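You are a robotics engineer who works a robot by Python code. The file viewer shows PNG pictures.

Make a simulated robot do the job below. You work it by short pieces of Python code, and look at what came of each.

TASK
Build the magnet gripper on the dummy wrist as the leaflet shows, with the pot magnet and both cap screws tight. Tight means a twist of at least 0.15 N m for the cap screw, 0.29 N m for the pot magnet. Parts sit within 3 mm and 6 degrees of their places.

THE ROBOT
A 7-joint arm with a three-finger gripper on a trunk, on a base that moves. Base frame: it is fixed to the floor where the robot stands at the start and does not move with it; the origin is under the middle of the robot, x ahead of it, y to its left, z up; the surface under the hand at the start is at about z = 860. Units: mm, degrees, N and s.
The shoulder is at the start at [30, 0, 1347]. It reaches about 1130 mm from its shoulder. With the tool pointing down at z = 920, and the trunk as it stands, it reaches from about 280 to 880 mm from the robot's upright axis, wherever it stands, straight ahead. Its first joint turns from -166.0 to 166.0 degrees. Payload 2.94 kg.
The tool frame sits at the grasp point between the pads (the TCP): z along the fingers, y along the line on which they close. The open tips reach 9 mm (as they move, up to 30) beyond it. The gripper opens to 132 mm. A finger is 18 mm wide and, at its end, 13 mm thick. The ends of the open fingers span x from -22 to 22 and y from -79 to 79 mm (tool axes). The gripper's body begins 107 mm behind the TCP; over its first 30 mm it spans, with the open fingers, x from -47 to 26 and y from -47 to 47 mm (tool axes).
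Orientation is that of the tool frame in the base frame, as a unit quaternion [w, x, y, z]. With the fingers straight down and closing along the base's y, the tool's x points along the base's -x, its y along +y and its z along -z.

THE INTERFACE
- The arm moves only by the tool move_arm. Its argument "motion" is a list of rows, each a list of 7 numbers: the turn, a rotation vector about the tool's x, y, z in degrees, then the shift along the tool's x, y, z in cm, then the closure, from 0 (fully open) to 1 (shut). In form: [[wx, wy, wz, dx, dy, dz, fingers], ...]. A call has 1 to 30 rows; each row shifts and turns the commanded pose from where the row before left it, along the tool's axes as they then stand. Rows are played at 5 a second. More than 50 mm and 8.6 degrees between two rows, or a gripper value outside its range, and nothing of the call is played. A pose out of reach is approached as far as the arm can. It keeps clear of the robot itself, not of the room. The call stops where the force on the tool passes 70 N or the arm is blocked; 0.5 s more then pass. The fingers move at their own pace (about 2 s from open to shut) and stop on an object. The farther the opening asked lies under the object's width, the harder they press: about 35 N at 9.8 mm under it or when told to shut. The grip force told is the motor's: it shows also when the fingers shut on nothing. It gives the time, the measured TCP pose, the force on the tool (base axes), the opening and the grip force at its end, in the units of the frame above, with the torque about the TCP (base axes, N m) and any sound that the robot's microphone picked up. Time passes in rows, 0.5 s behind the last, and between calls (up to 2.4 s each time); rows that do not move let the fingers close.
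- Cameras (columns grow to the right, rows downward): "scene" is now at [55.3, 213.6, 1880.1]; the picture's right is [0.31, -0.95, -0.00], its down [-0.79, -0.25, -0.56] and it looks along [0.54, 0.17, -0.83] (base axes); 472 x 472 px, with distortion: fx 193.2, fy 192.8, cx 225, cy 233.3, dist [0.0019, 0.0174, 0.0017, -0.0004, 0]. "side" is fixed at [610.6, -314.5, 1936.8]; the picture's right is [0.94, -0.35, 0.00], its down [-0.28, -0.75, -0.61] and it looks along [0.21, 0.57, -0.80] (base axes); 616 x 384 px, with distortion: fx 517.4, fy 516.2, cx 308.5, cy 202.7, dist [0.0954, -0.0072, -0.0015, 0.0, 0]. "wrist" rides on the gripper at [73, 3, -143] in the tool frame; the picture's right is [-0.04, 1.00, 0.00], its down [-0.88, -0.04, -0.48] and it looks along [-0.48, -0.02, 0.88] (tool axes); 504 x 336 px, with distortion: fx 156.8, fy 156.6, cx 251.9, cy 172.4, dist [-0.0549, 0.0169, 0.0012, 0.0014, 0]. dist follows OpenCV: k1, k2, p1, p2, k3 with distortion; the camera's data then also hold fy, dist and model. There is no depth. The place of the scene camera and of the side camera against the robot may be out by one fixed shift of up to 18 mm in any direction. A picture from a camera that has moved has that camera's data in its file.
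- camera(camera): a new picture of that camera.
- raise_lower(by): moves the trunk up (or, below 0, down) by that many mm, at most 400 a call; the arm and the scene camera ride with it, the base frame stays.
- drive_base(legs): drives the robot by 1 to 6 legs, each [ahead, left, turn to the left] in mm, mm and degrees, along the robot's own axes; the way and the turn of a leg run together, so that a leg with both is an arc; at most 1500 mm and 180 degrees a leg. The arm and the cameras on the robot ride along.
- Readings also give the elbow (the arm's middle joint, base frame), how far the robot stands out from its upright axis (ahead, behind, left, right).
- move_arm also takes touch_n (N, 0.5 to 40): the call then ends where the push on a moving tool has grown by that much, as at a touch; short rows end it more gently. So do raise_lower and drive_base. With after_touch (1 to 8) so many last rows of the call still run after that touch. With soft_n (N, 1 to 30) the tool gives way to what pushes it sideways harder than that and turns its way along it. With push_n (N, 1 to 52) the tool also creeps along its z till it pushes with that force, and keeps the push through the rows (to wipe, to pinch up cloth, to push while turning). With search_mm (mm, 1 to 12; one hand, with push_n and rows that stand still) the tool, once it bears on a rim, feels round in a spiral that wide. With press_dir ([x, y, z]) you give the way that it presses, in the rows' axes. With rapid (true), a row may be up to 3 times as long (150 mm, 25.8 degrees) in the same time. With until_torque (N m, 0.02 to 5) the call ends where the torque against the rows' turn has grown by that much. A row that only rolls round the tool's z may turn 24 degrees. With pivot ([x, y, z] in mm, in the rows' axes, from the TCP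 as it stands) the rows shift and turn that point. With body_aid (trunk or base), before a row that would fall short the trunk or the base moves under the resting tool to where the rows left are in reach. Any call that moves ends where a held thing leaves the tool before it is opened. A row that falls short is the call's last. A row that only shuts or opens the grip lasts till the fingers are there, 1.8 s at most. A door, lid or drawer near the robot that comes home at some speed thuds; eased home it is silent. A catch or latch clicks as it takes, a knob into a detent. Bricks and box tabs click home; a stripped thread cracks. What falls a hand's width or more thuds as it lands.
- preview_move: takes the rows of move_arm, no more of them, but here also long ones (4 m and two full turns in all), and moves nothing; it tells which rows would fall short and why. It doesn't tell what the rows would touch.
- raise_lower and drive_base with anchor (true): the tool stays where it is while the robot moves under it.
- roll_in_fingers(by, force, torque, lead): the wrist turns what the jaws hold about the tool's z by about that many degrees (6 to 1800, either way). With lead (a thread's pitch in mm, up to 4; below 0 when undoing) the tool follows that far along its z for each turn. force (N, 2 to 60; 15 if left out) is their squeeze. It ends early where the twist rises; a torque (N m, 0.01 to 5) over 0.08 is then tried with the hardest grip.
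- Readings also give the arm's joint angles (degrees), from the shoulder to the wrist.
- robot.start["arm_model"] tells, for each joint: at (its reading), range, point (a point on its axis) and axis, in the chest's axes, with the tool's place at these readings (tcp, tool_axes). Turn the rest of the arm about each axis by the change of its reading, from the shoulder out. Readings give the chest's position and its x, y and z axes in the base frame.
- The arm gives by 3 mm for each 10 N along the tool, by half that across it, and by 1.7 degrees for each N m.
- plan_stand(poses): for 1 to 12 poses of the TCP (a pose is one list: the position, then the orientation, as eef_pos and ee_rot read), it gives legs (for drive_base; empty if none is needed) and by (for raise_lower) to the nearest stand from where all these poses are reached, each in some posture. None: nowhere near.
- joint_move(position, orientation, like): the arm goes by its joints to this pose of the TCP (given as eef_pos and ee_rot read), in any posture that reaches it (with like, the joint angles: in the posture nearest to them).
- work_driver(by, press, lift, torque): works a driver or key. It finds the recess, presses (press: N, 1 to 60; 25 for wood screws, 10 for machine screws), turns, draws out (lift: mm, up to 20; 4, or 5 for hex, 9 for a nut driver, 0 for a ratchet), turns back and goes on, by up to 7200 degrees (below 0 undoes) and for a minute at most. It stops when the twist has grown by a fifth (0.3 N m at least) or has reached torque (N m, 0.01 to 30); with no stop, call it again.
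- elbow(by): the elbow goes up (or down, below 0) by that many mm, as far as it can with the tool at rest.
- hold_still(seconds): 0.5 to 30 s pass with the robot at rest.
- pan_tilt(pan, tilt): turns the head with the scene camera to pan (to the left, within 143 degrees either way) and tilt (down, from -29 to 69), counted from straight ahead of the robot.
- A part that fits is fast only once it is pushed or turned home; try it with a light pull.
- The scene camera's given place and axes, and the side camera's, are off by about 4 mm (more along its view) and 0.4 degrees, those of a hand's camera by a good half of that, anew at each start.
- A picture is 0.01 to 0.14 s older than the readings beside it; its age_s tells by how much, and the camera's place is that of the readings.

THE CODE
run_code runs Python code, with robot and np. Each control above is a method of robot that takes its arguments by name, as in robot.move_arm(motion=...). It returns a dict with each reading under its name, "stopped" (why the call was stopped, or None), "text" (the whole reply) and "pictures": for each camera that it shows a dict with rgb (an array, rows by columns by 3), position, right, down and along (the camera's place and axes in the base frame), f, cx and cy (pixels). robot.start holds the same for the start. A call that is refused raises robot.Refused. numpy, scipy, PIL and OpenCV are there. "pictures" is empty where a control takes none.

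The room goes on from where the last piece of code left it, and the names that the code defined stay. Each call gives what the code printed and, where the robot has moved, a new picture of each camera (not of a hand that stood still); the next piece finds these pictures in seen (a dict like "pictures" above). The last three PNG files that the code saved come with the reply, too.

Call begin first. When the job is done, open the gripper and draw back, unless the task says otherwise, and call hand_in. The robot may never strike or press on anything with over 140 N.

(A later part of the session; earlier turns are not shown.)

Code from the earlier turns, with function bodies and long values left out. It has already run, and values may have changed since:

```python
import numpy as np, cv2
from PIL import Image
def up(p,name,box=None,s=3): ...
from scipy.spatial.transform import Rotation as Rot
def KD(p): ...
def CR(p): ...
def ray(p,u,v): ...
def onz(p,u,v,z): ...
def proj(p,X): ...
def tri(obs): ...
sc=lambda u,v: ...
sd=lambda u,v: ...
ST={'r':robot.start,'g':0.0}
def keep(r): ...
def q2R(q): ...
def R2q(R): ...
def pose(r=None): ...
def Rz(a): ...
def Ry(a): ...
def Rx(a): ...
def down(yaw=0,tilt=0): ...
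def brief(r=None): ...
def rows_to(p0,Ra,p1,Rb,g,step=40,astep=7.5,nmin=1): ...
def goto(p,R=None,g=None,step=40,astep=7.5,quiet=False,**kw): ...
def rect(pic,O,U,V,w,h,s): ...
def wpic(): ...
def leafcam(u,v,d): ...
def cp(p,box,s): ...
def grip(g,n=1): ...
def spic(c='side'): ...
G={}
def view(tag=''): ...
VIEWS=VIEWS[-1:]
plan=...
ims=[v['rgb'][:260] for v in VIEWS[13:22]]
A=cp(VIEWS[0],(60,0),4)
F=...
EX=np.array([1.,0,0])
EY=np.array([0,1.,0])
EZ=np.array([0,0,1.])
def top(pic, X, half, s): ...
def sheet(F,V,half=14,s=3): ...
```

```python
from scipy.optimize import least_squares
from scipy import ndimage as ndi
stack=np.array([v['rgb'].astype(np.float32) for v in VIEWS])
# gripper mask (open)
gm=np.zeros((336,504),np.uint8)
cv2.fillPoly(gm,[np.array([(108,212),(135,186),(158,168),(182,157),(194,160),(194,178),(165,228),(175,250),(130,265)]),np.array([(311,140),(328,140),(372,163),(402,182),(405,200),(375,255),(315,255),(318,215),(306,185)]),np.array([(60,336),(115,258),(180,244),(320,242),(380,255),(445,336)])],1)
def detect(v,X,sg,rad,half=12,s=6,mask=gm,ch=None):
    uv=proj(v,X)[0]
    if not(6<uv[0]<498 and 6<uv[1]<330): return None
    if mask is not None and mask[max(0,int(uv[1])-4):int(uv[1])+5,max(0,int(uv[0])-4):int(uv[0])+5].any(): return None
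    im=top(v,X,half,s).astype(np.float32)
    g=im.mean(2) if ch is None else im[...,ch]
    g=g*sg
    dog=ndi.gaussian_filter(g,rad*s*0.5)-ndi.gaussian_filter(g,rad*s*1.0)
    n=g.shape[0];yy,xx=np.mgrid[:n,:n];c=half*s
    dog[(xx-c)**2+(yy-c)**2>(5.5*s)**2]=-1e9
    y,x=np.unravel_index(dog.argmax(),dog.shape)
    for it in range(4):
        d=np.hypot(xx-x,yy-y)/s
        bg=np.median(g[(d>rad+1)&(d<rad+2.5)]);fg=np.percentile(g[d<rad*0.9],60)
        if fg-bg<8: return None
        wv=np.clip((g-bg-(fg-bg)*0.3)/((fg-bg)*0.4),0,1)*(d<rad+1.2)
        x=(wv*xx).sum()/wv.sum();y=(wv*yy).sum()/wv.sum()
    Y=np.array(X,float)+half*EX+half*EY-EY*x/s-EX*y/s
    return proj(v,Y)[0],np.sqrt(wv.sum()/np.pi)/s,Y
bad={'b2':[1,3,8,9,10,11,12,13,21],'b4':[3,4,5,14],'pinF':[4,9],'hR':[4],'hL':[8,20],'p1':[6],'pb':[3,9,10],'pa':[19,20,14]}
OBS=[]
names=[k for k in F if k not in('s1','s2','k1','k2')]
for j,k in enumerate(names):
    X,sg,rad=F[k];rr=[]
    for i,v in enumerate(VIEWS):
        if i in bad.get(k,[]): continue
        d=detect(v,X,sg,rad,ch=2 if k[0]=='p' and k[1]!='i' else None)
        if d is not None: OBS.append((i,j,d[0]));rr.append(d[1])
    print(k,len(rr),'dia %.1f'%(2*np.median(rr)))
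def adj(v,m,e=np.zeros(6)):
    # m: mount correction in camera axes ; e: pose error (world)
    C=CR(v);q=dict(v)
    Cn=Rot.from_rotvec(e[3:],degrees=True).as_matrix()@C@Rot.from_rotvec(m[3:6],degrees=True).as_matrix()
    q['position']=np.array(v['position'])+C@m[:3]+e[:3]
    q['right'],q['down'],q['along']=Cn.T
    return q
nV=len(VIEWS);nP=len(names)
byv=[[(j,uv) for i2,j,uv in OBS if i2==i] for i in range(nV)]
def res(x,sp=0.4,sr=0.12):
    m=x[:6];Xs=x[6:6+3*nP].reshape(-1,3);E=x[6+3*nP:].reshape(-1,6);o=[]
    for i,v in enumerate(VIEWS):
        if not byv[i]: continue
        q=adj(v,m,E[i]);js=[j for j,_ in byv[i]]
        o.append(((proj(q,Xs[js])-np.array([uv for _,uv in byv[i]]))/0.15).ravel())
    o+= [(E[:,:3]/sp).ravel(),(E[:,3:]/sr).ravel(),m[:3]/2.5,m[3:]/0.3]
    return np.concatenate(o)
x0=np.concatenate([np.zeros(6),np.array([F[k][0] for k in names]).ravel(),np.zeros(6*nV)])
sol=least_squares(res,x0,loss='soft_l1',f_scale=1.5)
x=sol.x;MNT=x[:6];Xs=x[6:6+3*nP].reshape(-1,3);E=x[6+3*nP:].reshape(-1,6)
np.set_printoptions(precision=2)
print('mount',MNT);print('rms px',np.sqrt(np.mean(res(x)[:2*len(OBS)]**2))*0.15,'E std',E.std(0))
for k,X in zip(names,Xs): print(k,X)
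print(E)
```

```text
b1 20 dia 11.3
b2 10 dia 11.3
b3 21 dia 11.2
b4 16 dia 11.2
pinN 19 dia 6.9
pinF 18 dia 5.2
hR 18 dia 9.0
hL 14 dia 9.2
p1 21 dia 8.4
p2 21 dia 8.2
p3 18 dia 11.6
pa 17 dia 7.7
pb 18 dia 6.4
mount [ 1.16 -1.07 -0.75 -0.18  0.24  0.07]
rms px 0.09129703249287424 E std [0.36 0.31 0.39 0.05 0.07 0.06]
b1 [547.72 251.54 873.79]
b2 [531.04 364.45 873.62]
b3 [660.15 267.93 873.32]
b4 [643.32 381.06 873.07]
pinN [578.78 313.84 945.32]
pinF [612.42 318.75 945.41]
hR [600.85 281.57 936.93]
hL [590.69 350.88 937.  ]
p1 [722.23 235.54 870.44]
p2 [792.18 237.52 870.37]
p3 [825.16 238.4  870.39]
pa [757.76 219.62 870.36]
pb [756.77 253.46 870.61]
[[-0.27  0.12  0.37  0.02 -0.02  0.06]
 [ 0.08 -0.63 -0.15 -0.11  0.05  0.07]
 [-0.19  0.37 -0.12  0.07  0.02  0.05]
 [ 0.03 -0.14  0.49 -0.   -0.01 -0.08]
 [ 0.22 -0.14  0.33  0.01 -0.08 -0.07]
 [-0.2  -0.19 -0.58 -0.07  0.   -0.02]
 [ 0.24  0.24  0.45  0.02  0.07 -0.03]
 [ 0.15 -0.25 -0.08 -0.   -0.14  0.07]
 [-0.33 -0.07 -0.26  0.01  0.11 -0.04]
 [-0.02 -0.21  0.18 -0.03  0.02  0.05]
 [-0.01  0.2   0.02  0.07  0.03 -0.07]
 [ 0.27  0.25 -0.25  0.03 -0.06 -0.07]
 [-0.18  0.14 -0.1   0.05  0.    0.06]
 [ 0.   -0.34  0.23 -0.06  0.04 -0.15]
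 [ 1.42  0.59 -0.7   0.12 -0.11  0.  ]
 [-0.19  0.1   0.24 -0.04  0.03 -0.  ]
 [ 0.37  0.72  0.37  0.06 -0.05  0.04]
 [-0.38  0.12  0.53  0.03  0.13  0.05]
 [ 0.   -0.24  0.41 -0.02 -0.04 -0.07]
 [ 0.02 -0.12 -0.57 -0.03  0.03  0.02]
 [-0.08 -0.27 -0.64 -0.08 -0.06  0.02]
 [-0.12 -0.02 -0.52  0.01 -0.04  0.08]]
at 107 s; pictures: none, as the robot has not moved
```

```python
PT=dict(zip(names,Xs))
VC=[adj(v,MNT,E[i]) for i,v in enumerate(VIEWS)]
cs=np.mean([v['R'].T@(np.array(v['position'])-v['tcp']) for v in VIEWS],0)
Cs=Rot.from_matrix([v['R'].T@CR(v) for v in VIEWS]).mean().as_matrix()
print(cs,Cs.T)
def toolcam(pic):
    q=dict(pic);q['position']=cs;q['right'],q['down'],q['along']=Cs.T
    return adj(q,MNT)
def onplane(p,u,v,n,d):
    o,r=ray(p,u,v);return o+r*(d-n@o)/(n@r)
TC=toolcam(VIEWS[0]);print(TC['position'])
# side views (tool y-z plane) of fingers at x=9 and x=22
ims=[]
for g in [0.6,0.7,0.8,0.9,1.0]:
    t=toolcam(G[g][1])
    a=rect(t,np.array([9,-40,-30.]),EY,EZ,40,70,8);b=rect(t,np.array([22,0,-30.]),EY,EZ,40,70,8)
    im=np.ascontiguousarray(np.hstack([a,b]))
    for z in (0,10,20,30): cv2.line(im,(0,(z+30)*8),(640,(z+30)*8),(0,255,255),1)
    for y in (-G[g][0]/2,0,G[g][0]/2): cv2.line(im,(int((y+40)*8),0),(int((y+40)*8),560),(255,0,255),1)
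    ims.append(im)
ims.append(ims[0]*0)
Image.fromarray(np.vstack([np.hstack(ims[:3]),np.hstack(ims[3:])])).save('a.png')
def grid(im,X,half,s,st=10):
    im=np.ascontiguousarray(im)
    for k in np.arange(np.ceil((X[0]-half)/st)*st,X[0]+half,st):
        y=int(round((X[0]+half-k)*s));cv2.line(im,(0,y),(12,y),(0,255,255),1);cv2.putText(im,'%d'%k,(14,y+4),0,0.4,(0,255,255),1)
    for k in np.arange(np.ceil((X[1]-half)/st)*st,X[1]+half,st):
        xx=int(round((X[1]+half-k)*s));cv2.line(im,(xx,0),(xx,12),(0,255,255),1);cv2.putText(im,'%d'%k,(xx-12,25),0,0.4,(0,255,255),1)
    return im
Image.fromarray(np.hstack([grid(top(VC[2],[775,237,870.4],80,6),[775,237],80,6),grid(top(VC[3],[585,70,880],80,6),[585,70],80,6)])).save('b.png')
```

```text
[  72.59    2.93 -143.54] [[-0.04  1.   -0.  ]
 [-0.88 -0.04 -0.48]
 [-0.48 -0.02  0.88]]
[  73.84    4.14 -143.68]
at 107 s; pictures: a.png, b.png
```

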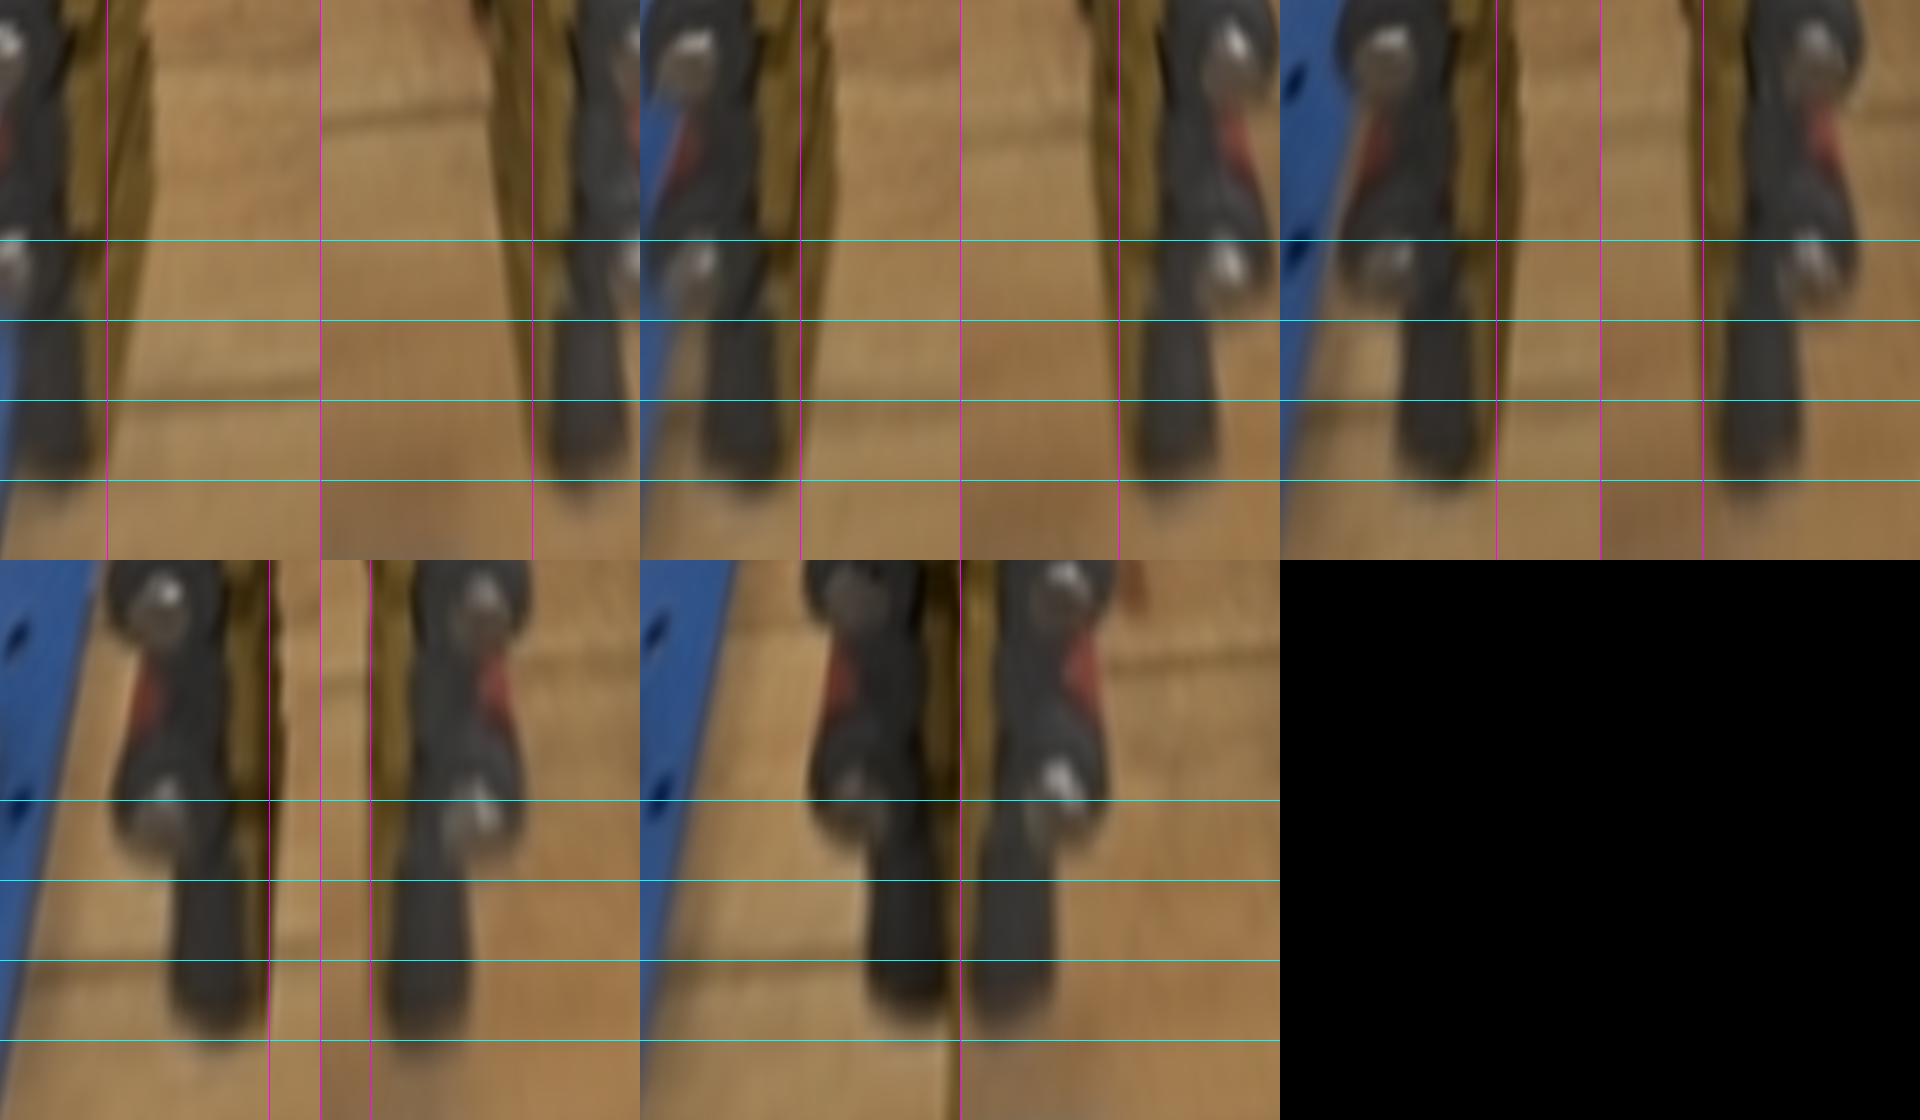

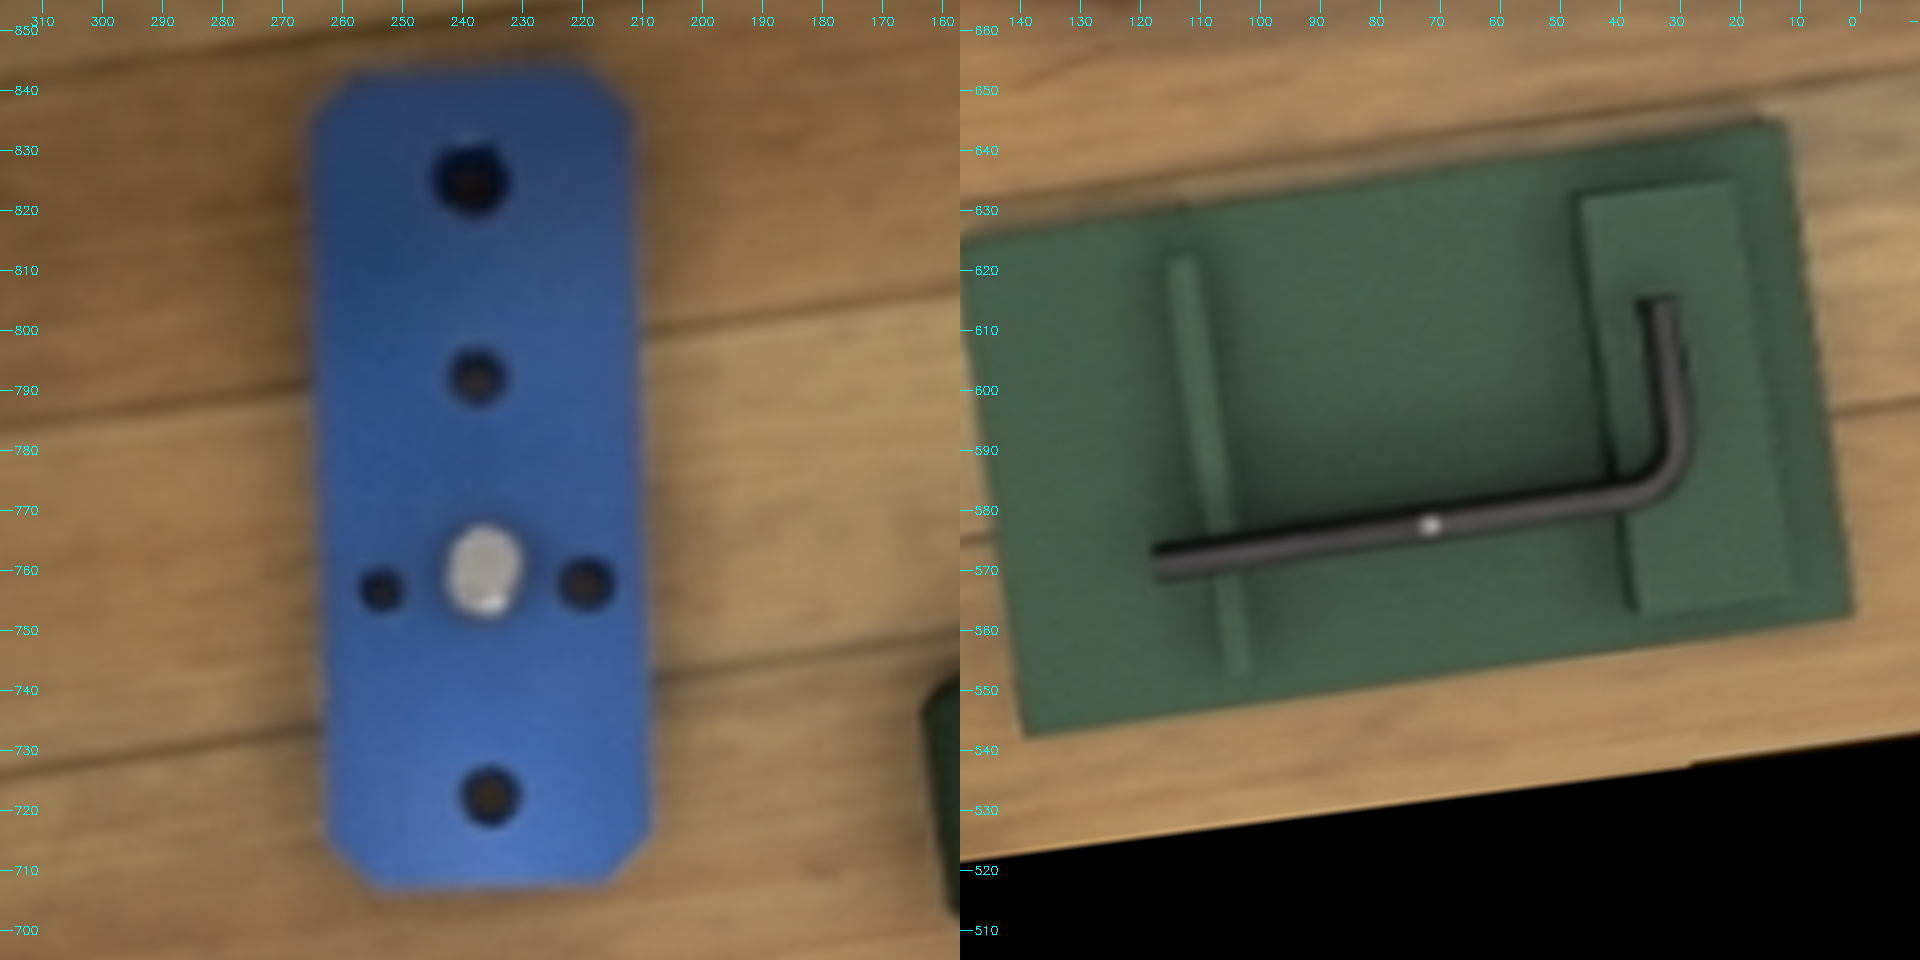

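```python
def cview():
    w=view(); return adj(w,MNT)
def gw(w): return float(np.clip(1-w/132.,0,1))
def err(p,R):
    p0,Ra=pose(); return np.array(p)-p0, Rot.from_matrix(R@Ra.T).as_rotvec(degrees=True)
def fine(p,R,tol=0.6,atol=0.35,n=4,gain=0.85,verbose=False):
    for i in range(n):
        keep(robot.hold_still(seconds=0.5))
        e,a=err(p,R)
        if verbose: print('  err',e,a)
        if np.abs(e).max()<tol and np.abs(a).max()<atol: break
        p0,Ra=pose()
        goto(p0+gain*e,Rot.from_rotvec(gain*a,degrees=True).as_matrix()@Ra,quiet=True)
    else:
        keep(robot.hold_still(seconds=0.5))
    brief()
PC=(PT['p1']+PT['p2']+PT['pa']+PT['pb'])/4; pyaw=np.degrees(np.arctan2(*(PT['p3']-PT['p1'])[[1,0]]))
FC=(PT['hR']+PT['hL']+PT['pinN']+PT['pinF'])/4; FC[2]=937.0; fyaw=np.degrees(np.arctan2(*(PT['hR']-PT['hL'])[[1,0]]))
print(PC,pyaw,FC,fyaw)
goto([PC[0],PC[1],1020],down(pyaw),g=gw(72))
goto([PC[0],PC[1],940],down(pyaw),step=20)
fine([PC[0],PC[1],940],down(pyaw),verbose=True)
for d in [(1,0,0),(1,0,0),(1,0,0),(-1,0,0),(-1,0,0),(-1,0,0),(0,1,0),(0,1,0),(0,-1,0),(0,-1,0),(0,0,-1),(0,0,-1),(0,0,1),(0,0,1)]:
    p0,Ra=pose(); goto(p0+np.array(d),Ra,quiet=True); w=cview()
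    e=np.mean([PT[k]-detect(w,PT[k],-1,4,ch=2,mask=None)[2] for k in ('p1','pa','pb')],0)
    print(d,pose()[0],'vision',pose()[0]+e)
```

```text
[757.24 236.53 870.44] 1.592959273429261 [595.68 316.26 937.  ] -81.66324670311367
t 108.5 p [ 756.2  236.4 1021. ] yaw 1.5 z [0.006, -0.002, -1.0] F [0.3, -0.1, 0.3] T [0.0, 0.0, 0.01] w 72.2 ff 0.0 stop None
t 110.1 p [756.7 237.8 939.2] yaw 1.4 z [0.0, -0.002, -1.0] F [-0.1, 0.0, 0.2] T [0.0, 0.01, -0.01] w 72.2 ff 0.1 stop None
  err [ 0.44 -1.37  1.1 ] [0.11 0.   0.22]
  err [ 0.34  0.13 -0.7 ] [-0.11 -0.23 -0.24]
  err [0.24 0.43 0.  ] [-0.23 -0.   -0.13]
t 113.0 p [757.  236.1 940. ] yaw 1.7 z [-0.0, 0.004, -1.0] F [-0.2, 0.7, -0.1] T [-0.02, 0.04, -0.01] w 72.2 ff 0.0 stop None
(1, 0, 0) [759.  235.3 939.1] vision [758.37 235.49 939.1 ]
(1, 0, 0) [757.7 235.6 939.3] vision [758.19 235.97 939.3 ]
(1, 0, 0) [760.6 235.8 939.7] vision [760.85 235.54 939.7 ]
(-1, 0, 0) [758.9 236.9 940.8] vision [759.25 235.93 940.8 ]
(-1, 0, 0) [758.1 236.2 940.3] vision [758.27 236.81 940.3 ]
(-1, 0, 0) [757.7 234.9 939.6] vision [757.29 234.26 939.6 ]
(0, 1, 0) [758.1 238.1 939.9] vision [759.48 237.53 939.9 ]
(0, 1, 0) [757.9 238.3 940.4] vision [757.82 238.18 940.4 ]
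(0, -1, 0) [757.6 238.  939.7] vision [758.33 237.87 939.7 ]
(0, -1, 0) [757.  235.4 940.5] vision [756.07 234.94 940.5 ]
(0, 0, -1) [756.8 235.8 939.3] vision [755.99 236.17 939.3 ]
(0, 0, -1) [757.1 234.9 939.1] vision [757.9  235.14 939.1 ]
(0, 0, 1) [758.8 235.1 940. ] vision [758.33 234.57 940.  ]
(0, 0, 1) [758.5 235.6 940.3] vision [758.01 234.98 940.3 ]
at 128 s; pictures: scene, wrist, side
```

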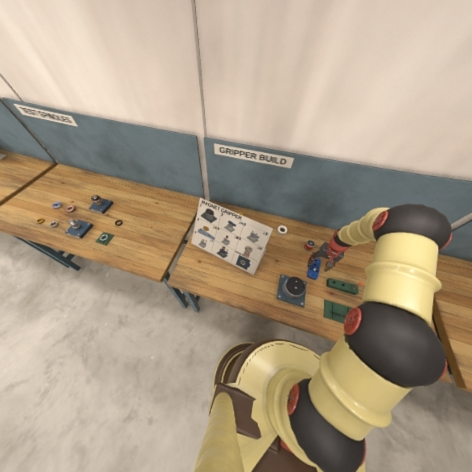

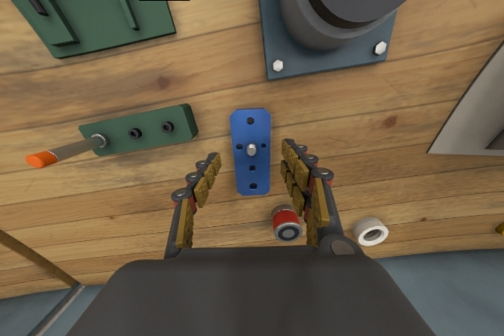

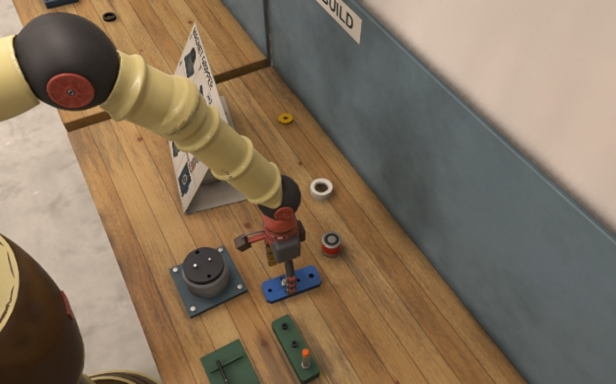

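```python
C={'p':np.array([757.6,235.6,939.8]),'R':pose()[1],'v':0.3}
def upd(p,R,dist,reset=False):
    pm,Rm=pose()
    if reset: C.update(p=pm,R=Rm,v=0.7);return
    v=C['v']+0.02+(0.008*dist)**2+0.003*dist; k=v/(v+0.7)
    C['p']=p+k*(pm-p); C['R']=Rot.from_rotvec(k*Rot.from_matrix(Rm@R.T).as_rotvec()).as_matrix()@R; C['v']=v*(1-k)
def mv(p,R=None,g=None,step=30,astep=7.5,quiet=False,settle=True,**kw):
    R=C['R'] if R is None else R; p=np.array(p,float)
    if g is not None: ST['g']=g
    rows=rows_to(C['p'],C['R'],p,R,ST['g'],step,astep)
    dist=np.linalg.norm(p-C['p'])+2*np.linalg.norm(Rot.from_matrix(R@C['R'].T).as_rotvec(degrees=True))
    for i in range(0,len(rows),30):
        r=keep(robot.move_arm(motion=rows[i:i+30],**kw))
        if r['stopped']: break
    if not quiet: brief()
    if settle and not r['stopped']: keep(robot.hold_still(seconds=0.5))
    upd(p,R,dist,reset=bool(r['stopped']) or np.linalg.norm(pose()[0]-p)>12)
    return r
def aim(p,R,n=2,**kw):
    for i in range(n): r=mv(p,R,quiet=True,**kw)
    brief(); return r
def sync(): upd(None,None,0,True)
def rel(d,**kw): return mv(C['p']+np.array(d,float),**kw)
def force(s=1.0):
    r=keep(robot.hold_still(seconds=s)); return np.array(r['force']),np.array(r['torque'])
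aim([PC[0],PC[1],902],down(pyaw),step=10)
r=mv([PC[0],PC[1],884],down(pyaw),step=1,touch_n=3)
print(r['text']);print(force(),pose()[0])
up(wpic(),'a.png',(170,90,340,240),5)
```

```text
t 130.9 p [758.6 236.8 902.1] yaw 1.7 z [0.0, -0.002, -1.0] F [0.4, 0.3, -0.5] T [0.04, -0.03, 0.02] w 72.2 ff 0.0 stop None
t 135.2 p [756.6 236.  888.9] yaw 1.7 z [0.0, -0.002, -1.0] F [-0.2, 0.6, -0.2] T [0.02, -0.02, 0.01] w 72.2 ff 0.0 stop stopped in row 19: the force on the tool changed by as much as was asked; the commanded pose now lies on the row's line, as far along as the tool got
time_s: 135.2
eef_pos: [756.6, 236.0, 888.9]
ee_rot: [0.0, -0.015, 1.0, -0.001]
force: [-0.2, 0.6, -0.2]
torque: [0.02, -0.02, 0.01]
grip_width: 72.2
finger_force: 0.0
joint angles: [12.2, 44.3, 34.0, 75.5, -0.3, 25.8, -4.8]
elbow: [531.6, 247.8, 1512.7]
joints allow a turn about the tool's z of: [170.0, -160.0]
trunk travel left (down, up): [-411.0, 129.0]
robot x, y, heading: [119.1, 265.6, 9.0]
stands out: [685.0, 279.0, 296.0, 270.0]
chest position: [126.4, 267.7, 1347.7]
chest axes: [[0.9883, 0.1522, -0.0059], [-0.1522, 0.9884, 0.0002], [0.0059, 0.0007, 1.0]]
head pan, tilt: [17.8, 55.5]
stopped in row 19: the force on the tool changed by as much as was asked; the commanded pose now lies on the row's line, as far along as the tool got
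(array([0.9, 0.6, 0. ]), array([0.01, 0.01, 0.01])) [756.6 236.  889. ]
at 136 s; pictures: scene, wrist, side, a.png
```

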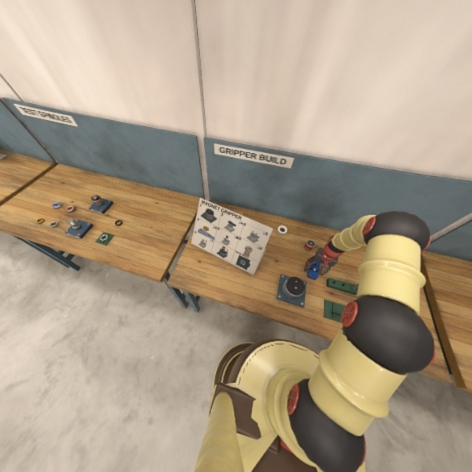

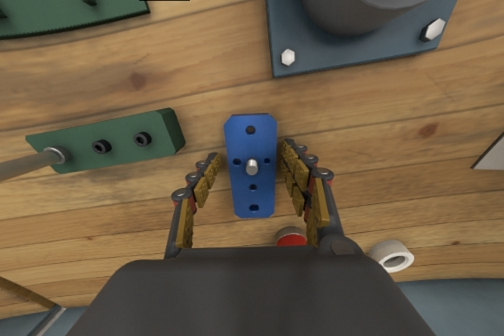

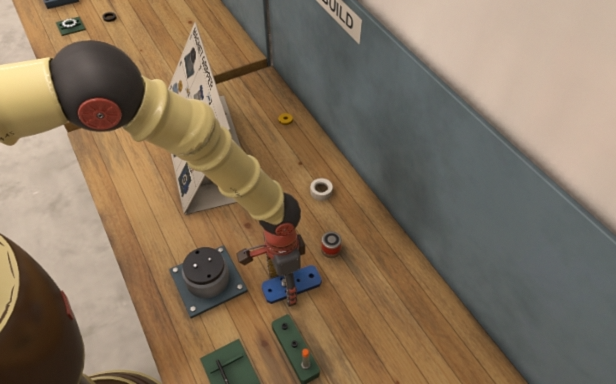

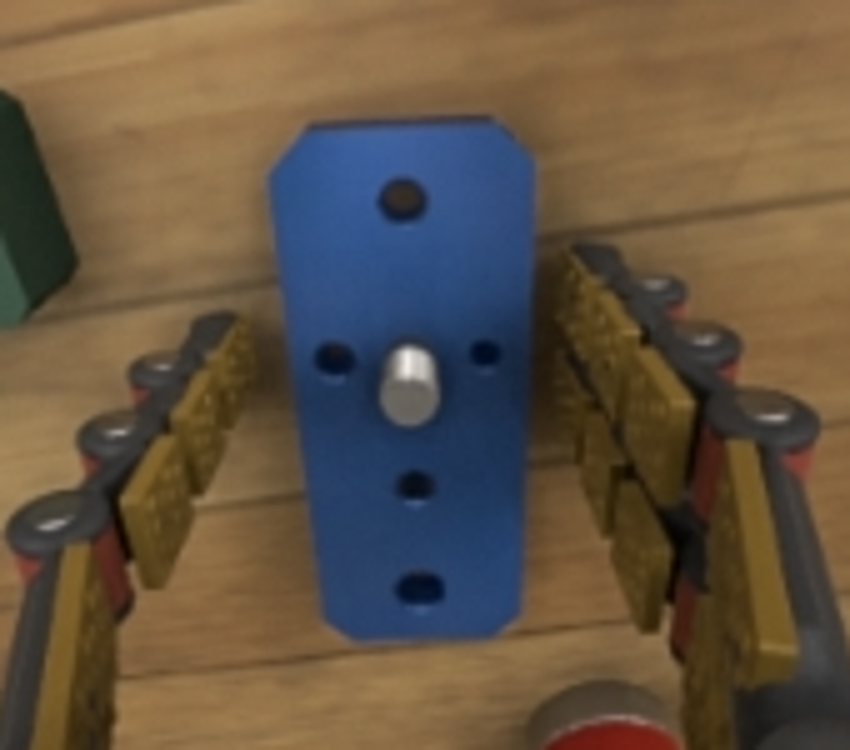

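```python
aim([PC[0],PC[1],891.5],down(pyaw))
grip(gw(60));brief()
grip(gw(40),3);brief();print(force())
def intool(pic,pts,z,sg=-1,rad=4,ch=2):
    t=toolcam(pic); out=[]
    for X in pts:
        d=detect(t,np.array([X[0],X[1],z]),sg,rad,ch=ch,mask=None); out.append(None if d is None else d[2])
    return out
p0=pose()[0];print(p0)
print(intool(wpic(),[(35,0),(-35,0),(0,-17),(0,17),(-68,0)],p0[2]-870.4))
mv([PC[0],PC[1],900],step=4);mv([PC[0],PC[1],1000],step=20);print(force())
w=wpic();print(intool(w,[(35,0),(-35,0),(0,-17),(0,17),(-68,0)],p0[2]-870.4))
up(w,'a.png',(170,90,340,240),5)
```

```text
t 138.2 p [758.6 235.7 890.6] yaw 1.6 z [-0.006, 0.002, -1.0] F [-0.3, 0.7, 0.3] T [0.02, -0.03, 0.02] w 72.2 ff 0.0 stop None
t 139.2 p [758.6 235.6 890.1] yaw 1.6 z [-0.0, 0.008, -1.0] F [0.5, 0.8, 0.3] T [-0.02, 0.0, 0.03] w 59.9 ff 0.1 stop None
t 140.6 p [758.3 235.4 891.9] yaw 1.6 z [-0.002, 0.008, -1.0] F [0.0, 0.6, 1.6] T [-0.06, 0.22, -0.05] w 53.8 ff 34.9 stop None
(array([-0.7, -0.3,  1.2]), array([-0.01,  0.17,  0.03]))
[758.3 235.4 891.9]
[array([36.37, -0.04, 21.5 ]), array([-33.56,  -0.22,  21.5 ]), array([  1.14, -17.01,  21.5 ]), array([ 1.2 , 17.09, 21.5 ]), array([-66.84,   0.11,  21.5 ])]
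t 142.7 p [757.1 236.1 899.8] yaw 1.6 z [-0.002, 0.008, -1.0] F [-0.7, 0.1, -2.0] T [0.0, 0.01, 0.06] w 53.8 ff 35.2 stop None
t 144.9 p [756.1 235.6 986.1] yaw 1.7 z [-0.002, 0.008, -1.0] F [-0.1, 0.8, -0.4] T [-0.02, -0.01, 0.02] w 39.9 ff 0.0 stop stopped in row 6: the held thing left the tool; the commanded pose is now the measured one
(array([ 0.5,  0.2, -0.7]), array([ 0.01, -0.01, -0.03]))
[array([27.42,  1.58, 21.5 ]), array([-33.5 ,   0.28,  21.5 ]), array([ -2.64, -22.85,  21.5 ]), None, None]
at 146 s; pictures: scene, wrist, side, a.png
```

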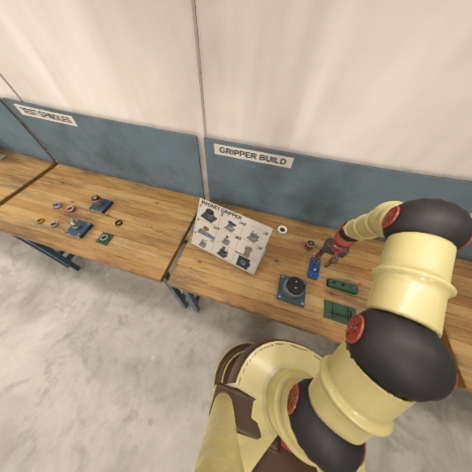

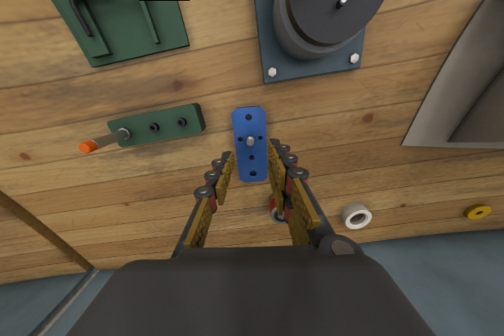

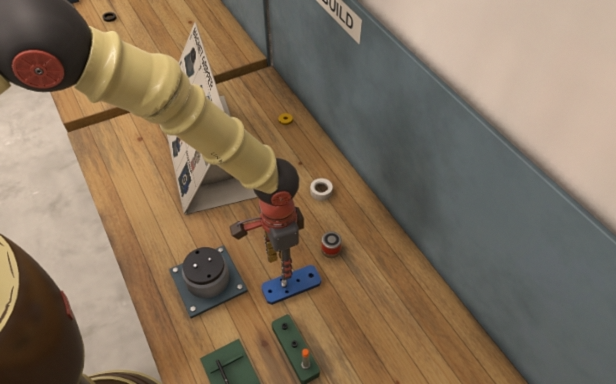

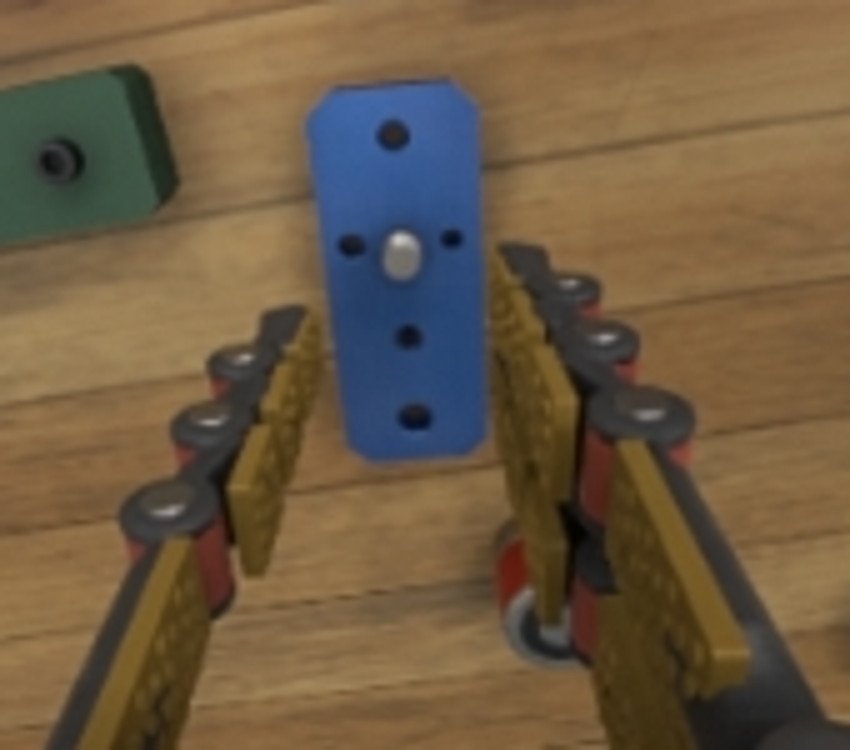

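```python
grip(gw(72))
def platepose(w,c,yaw,z,keys=((-35,0,4),(35,0,4),(68,0,6),(0,-17,3.5),(0,17,3))):
    A_=[];B_=[]
    for a,b,rad in keys:
        X=np.array([c[0],c[1],z])+Rz(yaw)@np.array([a,b,0]); d=detect(w,X,-1,rad,ch=2,mask=None)
        if d is not None: A_.append([a,b]);B_.append(d[2][:2])
    A_=np.array(A_,float);B_=np.array(B_);a=A_-A_.mean(0);b=B_-B_.mean(0)
    th=np.degrees(np.arctan2((a[:,0]*b[:,1]-a[:,1]*b[:,0]).sum(),(a*b).sum()));R2=Rz(th)[:2,:2]
    t=B_.mean(0)-R2@A_.mean(0)
    return np.array([t[0],t[1],z]),th,np.abs(A_@R2.T+t-B_).max(),np.sqrt((b*b).sum()/(a*a).sum())
print(platepose(cview(),PC,pyaw,870.4))
aim([PC[0]+8,PC[1],930],down(pyaw));print(platepose(cview(),PC,pyaw,870.4))
```

```text
(array([756.01, 235.61, 870.4 ]), np.float64(3.142065983044417), np.float64(0.4006086329699201), np.float64(0.9942906731311211))
t 149.8 p [765.1 236.8 931.3] yaw 1.5 z [0.006, 0.002, -1.0] F [-0.2, 0.2, 0.1] T [0.0, -0.02, 0.03] w 72.4 ff 0.2 stop None
(array([756.94, 236.05, 870.4 ]), np.float64(3.130644626572766), np.float64(0.3065213653731007), np.float64(0.9942778345324053))
at 150 s; pictures: scene, wrist, side
```

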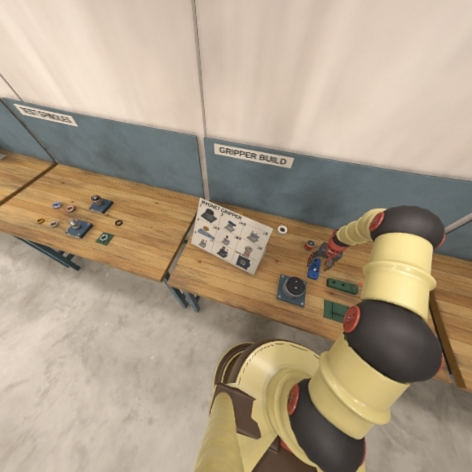

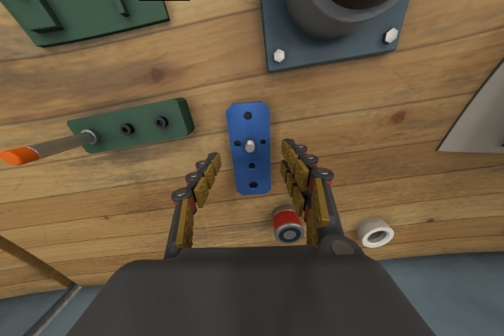

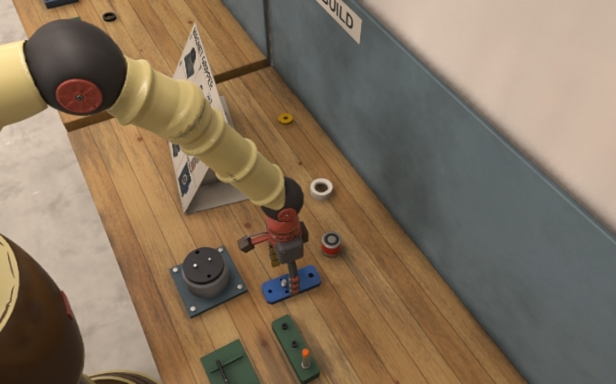

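```python
PC=np.array([756.7,235.9,870.4]);pyaw=3.13
Gp=PC+Rz(pyaw)@np.array([15,0,0])
mv([Gp[0],Gp[1],898],down(pyaw),g=gw(62),step=10)
r=mv([Gp[0],Gp[1],884],down(pyaw),step=1,touch_n=3)
rel([0,0,0.6]);
grip(gw(42),3);brief();print(force())
def ptool(w,z0,off=15):
    t=toolcam(w)
    # in tool frame: plate's long end is -x ; mirrored handedness -> use keys directly
    A_=[];B_=[]
    for a,b,rad in ((-35,0,4),(35,0,4),(68,0,6),(0,-17,3.5),(0,17,3)):
        X=np.array([off-a,b,z0]);d=detect(t,X,-1,rad,ch=2,mask=None)
        if d is not None: A_.append([-a,b,0]);B_.append(d[0])
    A_=np.array(A_,float);B_=np.array(B_)
    f=lambda x:np.concatenate([(proj(t,Rot.from_rotvec(x[3:],degrees=True).apply(A_)+x[:3])-B_).ravel()/0.1,[x[3]/1.0,x[4]/5]])
    s=least_squares(f,[off,0,z0,0,0,0]);return s.x,len(A_),round(np.abs(s.fun[:-2]).max()*0.1,2)
w=wpic();print(ptool(w,20));ims=[w]
for dz in (3,3,0,0):
    r=rel([0,0,dz],step=2);print(force(1.5));w=wpic();print(ptool(w,20));ims.append(w)
Image.fromarray(np.hstack([np.array(Image.fromarray(i['rgb']).crop((195,95,315,235)).resize((600,700),Image.BICUBIC)) for i in (ims[0],ims[2],ims[4])])).save('a.png')
```

```text
t 151.8 p [771.2 235.4 897.2] yaw 3.2 z [-0.002, 0.002, -1.0] F [0.7, 0.5, -0.3] T [-0.04, -0.02, -0.03] w 61.9 ff 0.1 stop None
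t 154.8 p [770.8 236.5 888.3] yaw 3.2 z [-0.002, 0.002, -1.0] F [0.8, -0.2, -0.2] T [0.0, -0.03, -0.01] w 61.9 ff 0.1 stop stopped in row 10: the force on the tool changed by as much as was asked; the commanded pose now lies on the row's line, as far along as the tool got
t 155.3 p [770.4 236.9 888.7] yaw 3.2 z [-0.002, 0.002, -1.0] F [0.4, -1.2, 0.0] T [0.01, 0.02, -0.01] w 61.9 ff 0.1 stop None
t 157.4 p [770.3 238.  890.5] yaw 3.2 z [-0.002, 0.002, -1.0] F [1.0, -0.2, -0.6] T [-0.03, -0.07, -0.06] w 53.7 ff 34.6 stop None
(array([-0.9,  0.2,  0.5]), array([ 0.02, -0.18, -0.01]))
(array([14.75, -0.18, 18.65, -0.09,  0.79,  0.18]), 5, np.float64(0.2))
t 159.3 p [769.9 237.4 891.9] yaw 3.2 z [-0.004, 0.002, -1.0] F [0.5, -0.7, -3.3] T [-0.02, 0.04, 0.0] w 53.7 ff 34.6 stop None
(array([ 0.1,  0. , -2.7]), array([0.01, 0.  , 0.  ]))
(array([14.69, -0.23, 18.96, -0.14,  0.59,  0.2 ]), 5, np.float64(0.21))
t 162.2 p [770.1 236.3 897.2] yaw 3.2 z [-0.002, 0.002, -1.0] F [-0.1, 1.2, -2.4] T [-0.02, 0.03, -0.01] w 53.7 ff 35.1 stop None
(array([ 0.8,  0.2, -3.4]), array([ 0.01, -0.01, -0.02]))
(array([14.68, -0.21, 19.11, -0.12,  0.44,  0.21]), 5, np.float64(0.22))
t 164.5 p [769.9 236.3 896.9] yaw 3.2 z [-0.004, 0.002, -1.0] F [-0.1, -0.5, -3.0] T [0.03, 0.04, -0.03] w 53.7 ff 35.0 stop None
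(array([ 0. ,  0.4, -2.7]), array([0.01, 0.01, 0.  ]))
(array([14.69, -0.22, 19.08, -0.2 ,  0.44,  0.22]), 5, np.float64(0.22))
t 166.8 p [769.9 236.3 896.9] yaw 3.2 z [-0.004, 0.002, -1.0] F [1.0, -0.5, -2.4] T [0.02, 0.0, -0.03] w 53.7 ff 35.0 stop None
(array([-0.6,  0.7, -2.7]), array([-0.04,  0.03,  0.02]))
(array([14.76, -0.19, 18.84, -0.21,  0.58,  0.22]), 5, np.float64(0.25))
at 169 s; pictures: scene, wrist, side, a.png
```

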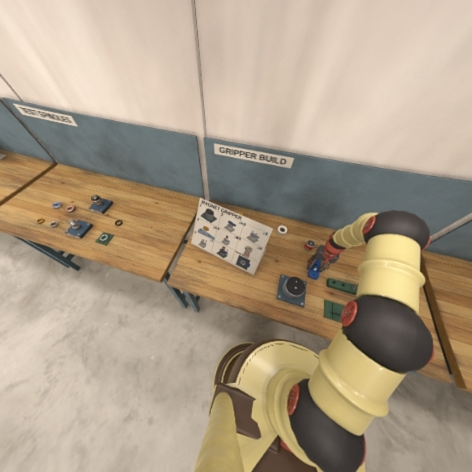

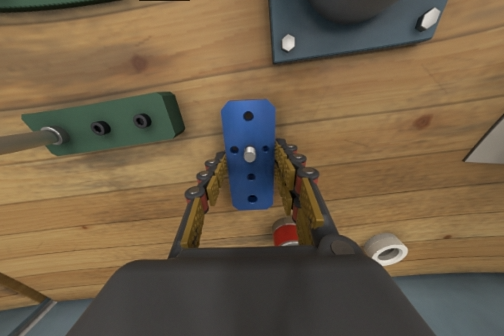

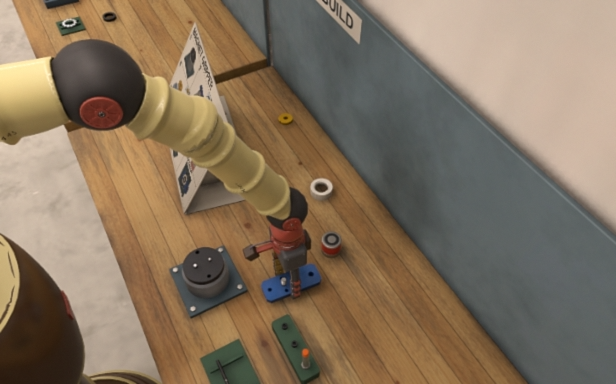

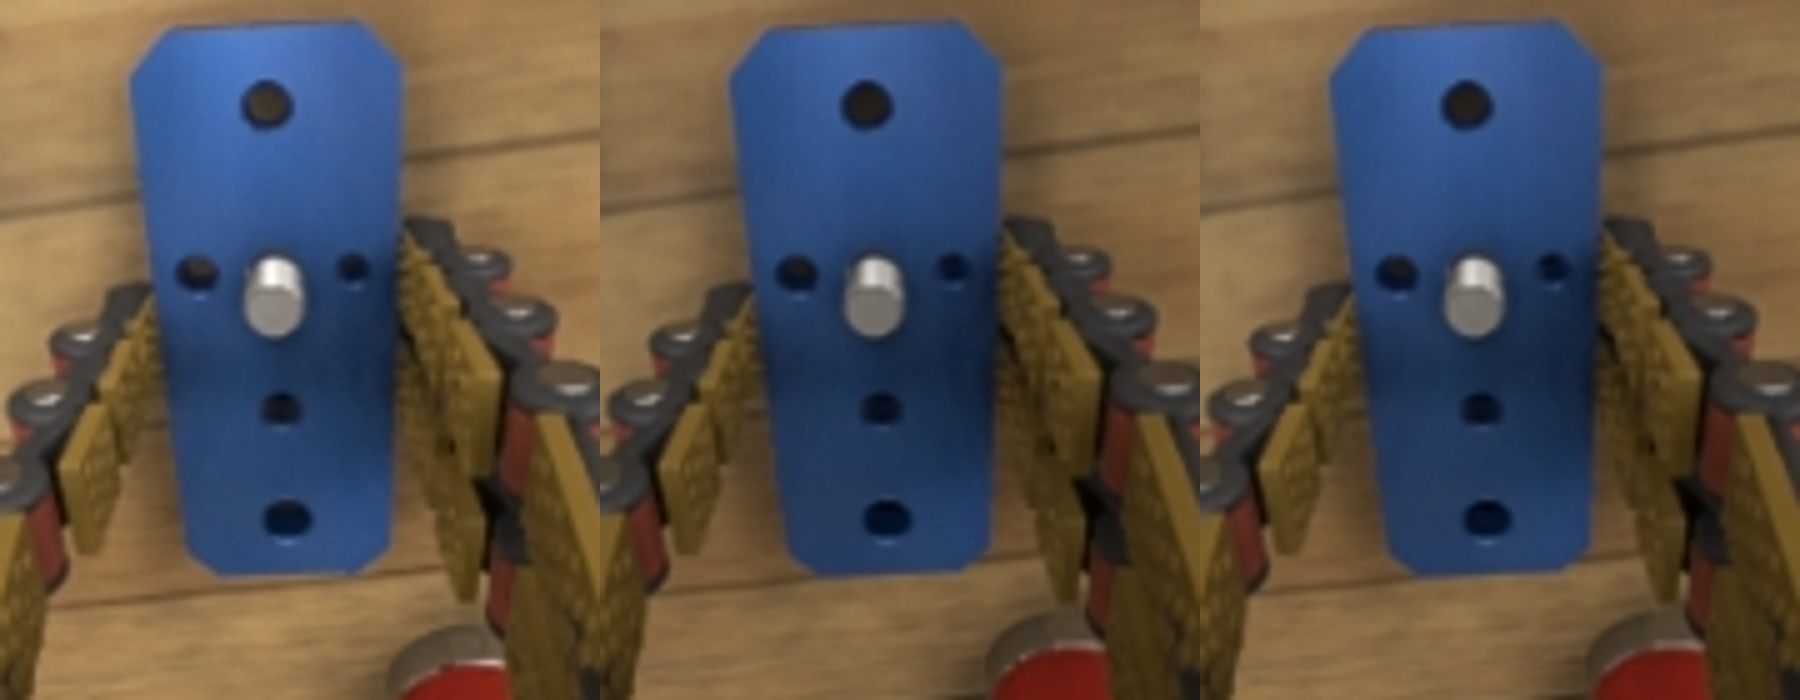

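```python
for z in (915,945,975,1000):
    r=mv([C['p'][0],C['p'][1],z],step=5)
    if r['stopped']: break
    print(ptool(wpic(),19))
```

```text
t 170.1 p [770.1 237.2 917.2] yaw 3.2 z [-0.004, 0.002, -1.0] F [-0.7, 0.6, -3.3] T [-0.01, -0.02, 0.01] w 53.7 ff 34.7 stop None
(array([14.85, -0.18, 18.51, -0.48,  0.67,  0.23]), 5, np.float64(0.27))
t 172.9 p [769.9 237.7 944.6] yaw 3.2 z [-0.004, 0.002, -1.0] F [-0.3, -0.1, -2.8] T [0.0, 0.03, -0.01] w 53.7 ff 35.1 stop None
(array([15.27, -0.09, 15.73, -0.  ,  1.83,  0.26]), 5, np.float64(0.38))
t 175.3 p [770.5 238.5 973.8] yaw 3.2 z [-0.004, 0.002, -1.0] F [0.0, 0.6, -2.9] T [-0.01, 0.02, -0.01] w 53.7 ff 35.2 stop None
(array([15.4 , -0.13, 14.7 ,  1.05,  2.57,  0.24]), 5, np.float64(0.36))
t 177.3 p [ 770.1  237.3 1000.8] yaw 3.2 z [-0.004, 0.002, -1.0] F [-0.1, 0.0, -3.2] T [0.02, 0.03, 0.0] w 53.7 ff 35.3 stop None
(array([15.49, -0.12, 14.55,  1.19,  2.59,  0.22]), 5, np.float64(0.35))
at 178 s; pictures: scene, wrist, side
```

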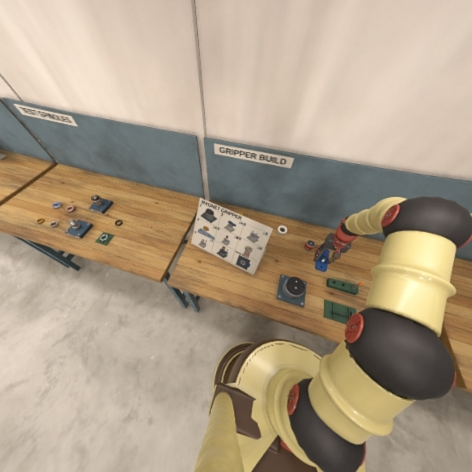

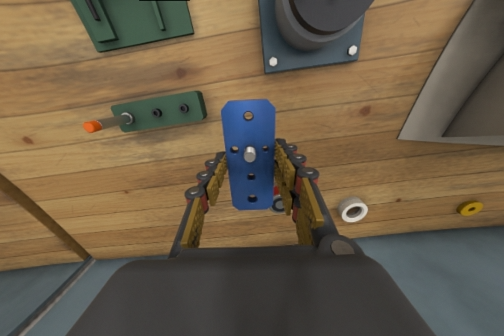

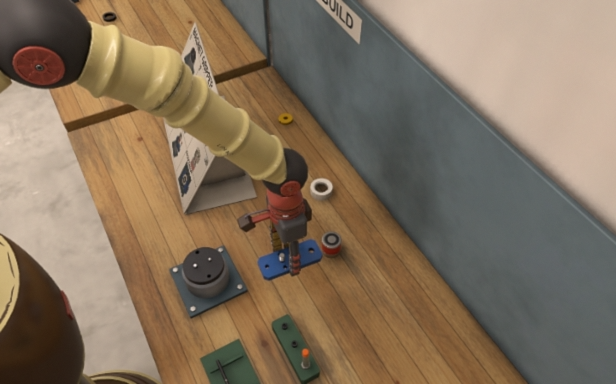

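```python
Rp=down(fyaw+0.2)
tp=FC-Rp@np.array([14.75,-0.2,0])
r=mv([tp[0],tp[1],1002],Rp,step=7,astep=3)
aim([tp[0],tp[1],990],Rp,step=4)
w=cview();print(C['p'],tp,ptool(w,19))
up(w,'a.png',(180,60,330,240),5);up(spic(),'b.png',(150,190,290,330),6)
```

```text
t 184.7 p [ 598.6  303.5 1002.8] yaw -81.6 z [0.003, -0.008, -1.0] F [-0.3, 0.1, -2.4] T [0.0, 0.0, 0.02] w 53.7 ff 34.8 stop None
t 187.8 p [598.4 299.9 989. ] yaw -81.6 z [0.0, -0.003, -1.0] F [-0.1, -0.6, -3.2] T [0.0, -0.03, 0.01] w 53.7 ff 35.1 stop None
[598.19 301.07 989.65] [598.07 301.7  937.  ] (array([14.22, -0.51, 20.13,  0.2 , -1.82,  0.18]), 5, np.float64(0.22))
at 188 s; pictures: scene, wrist, side, a.png, b.png
```

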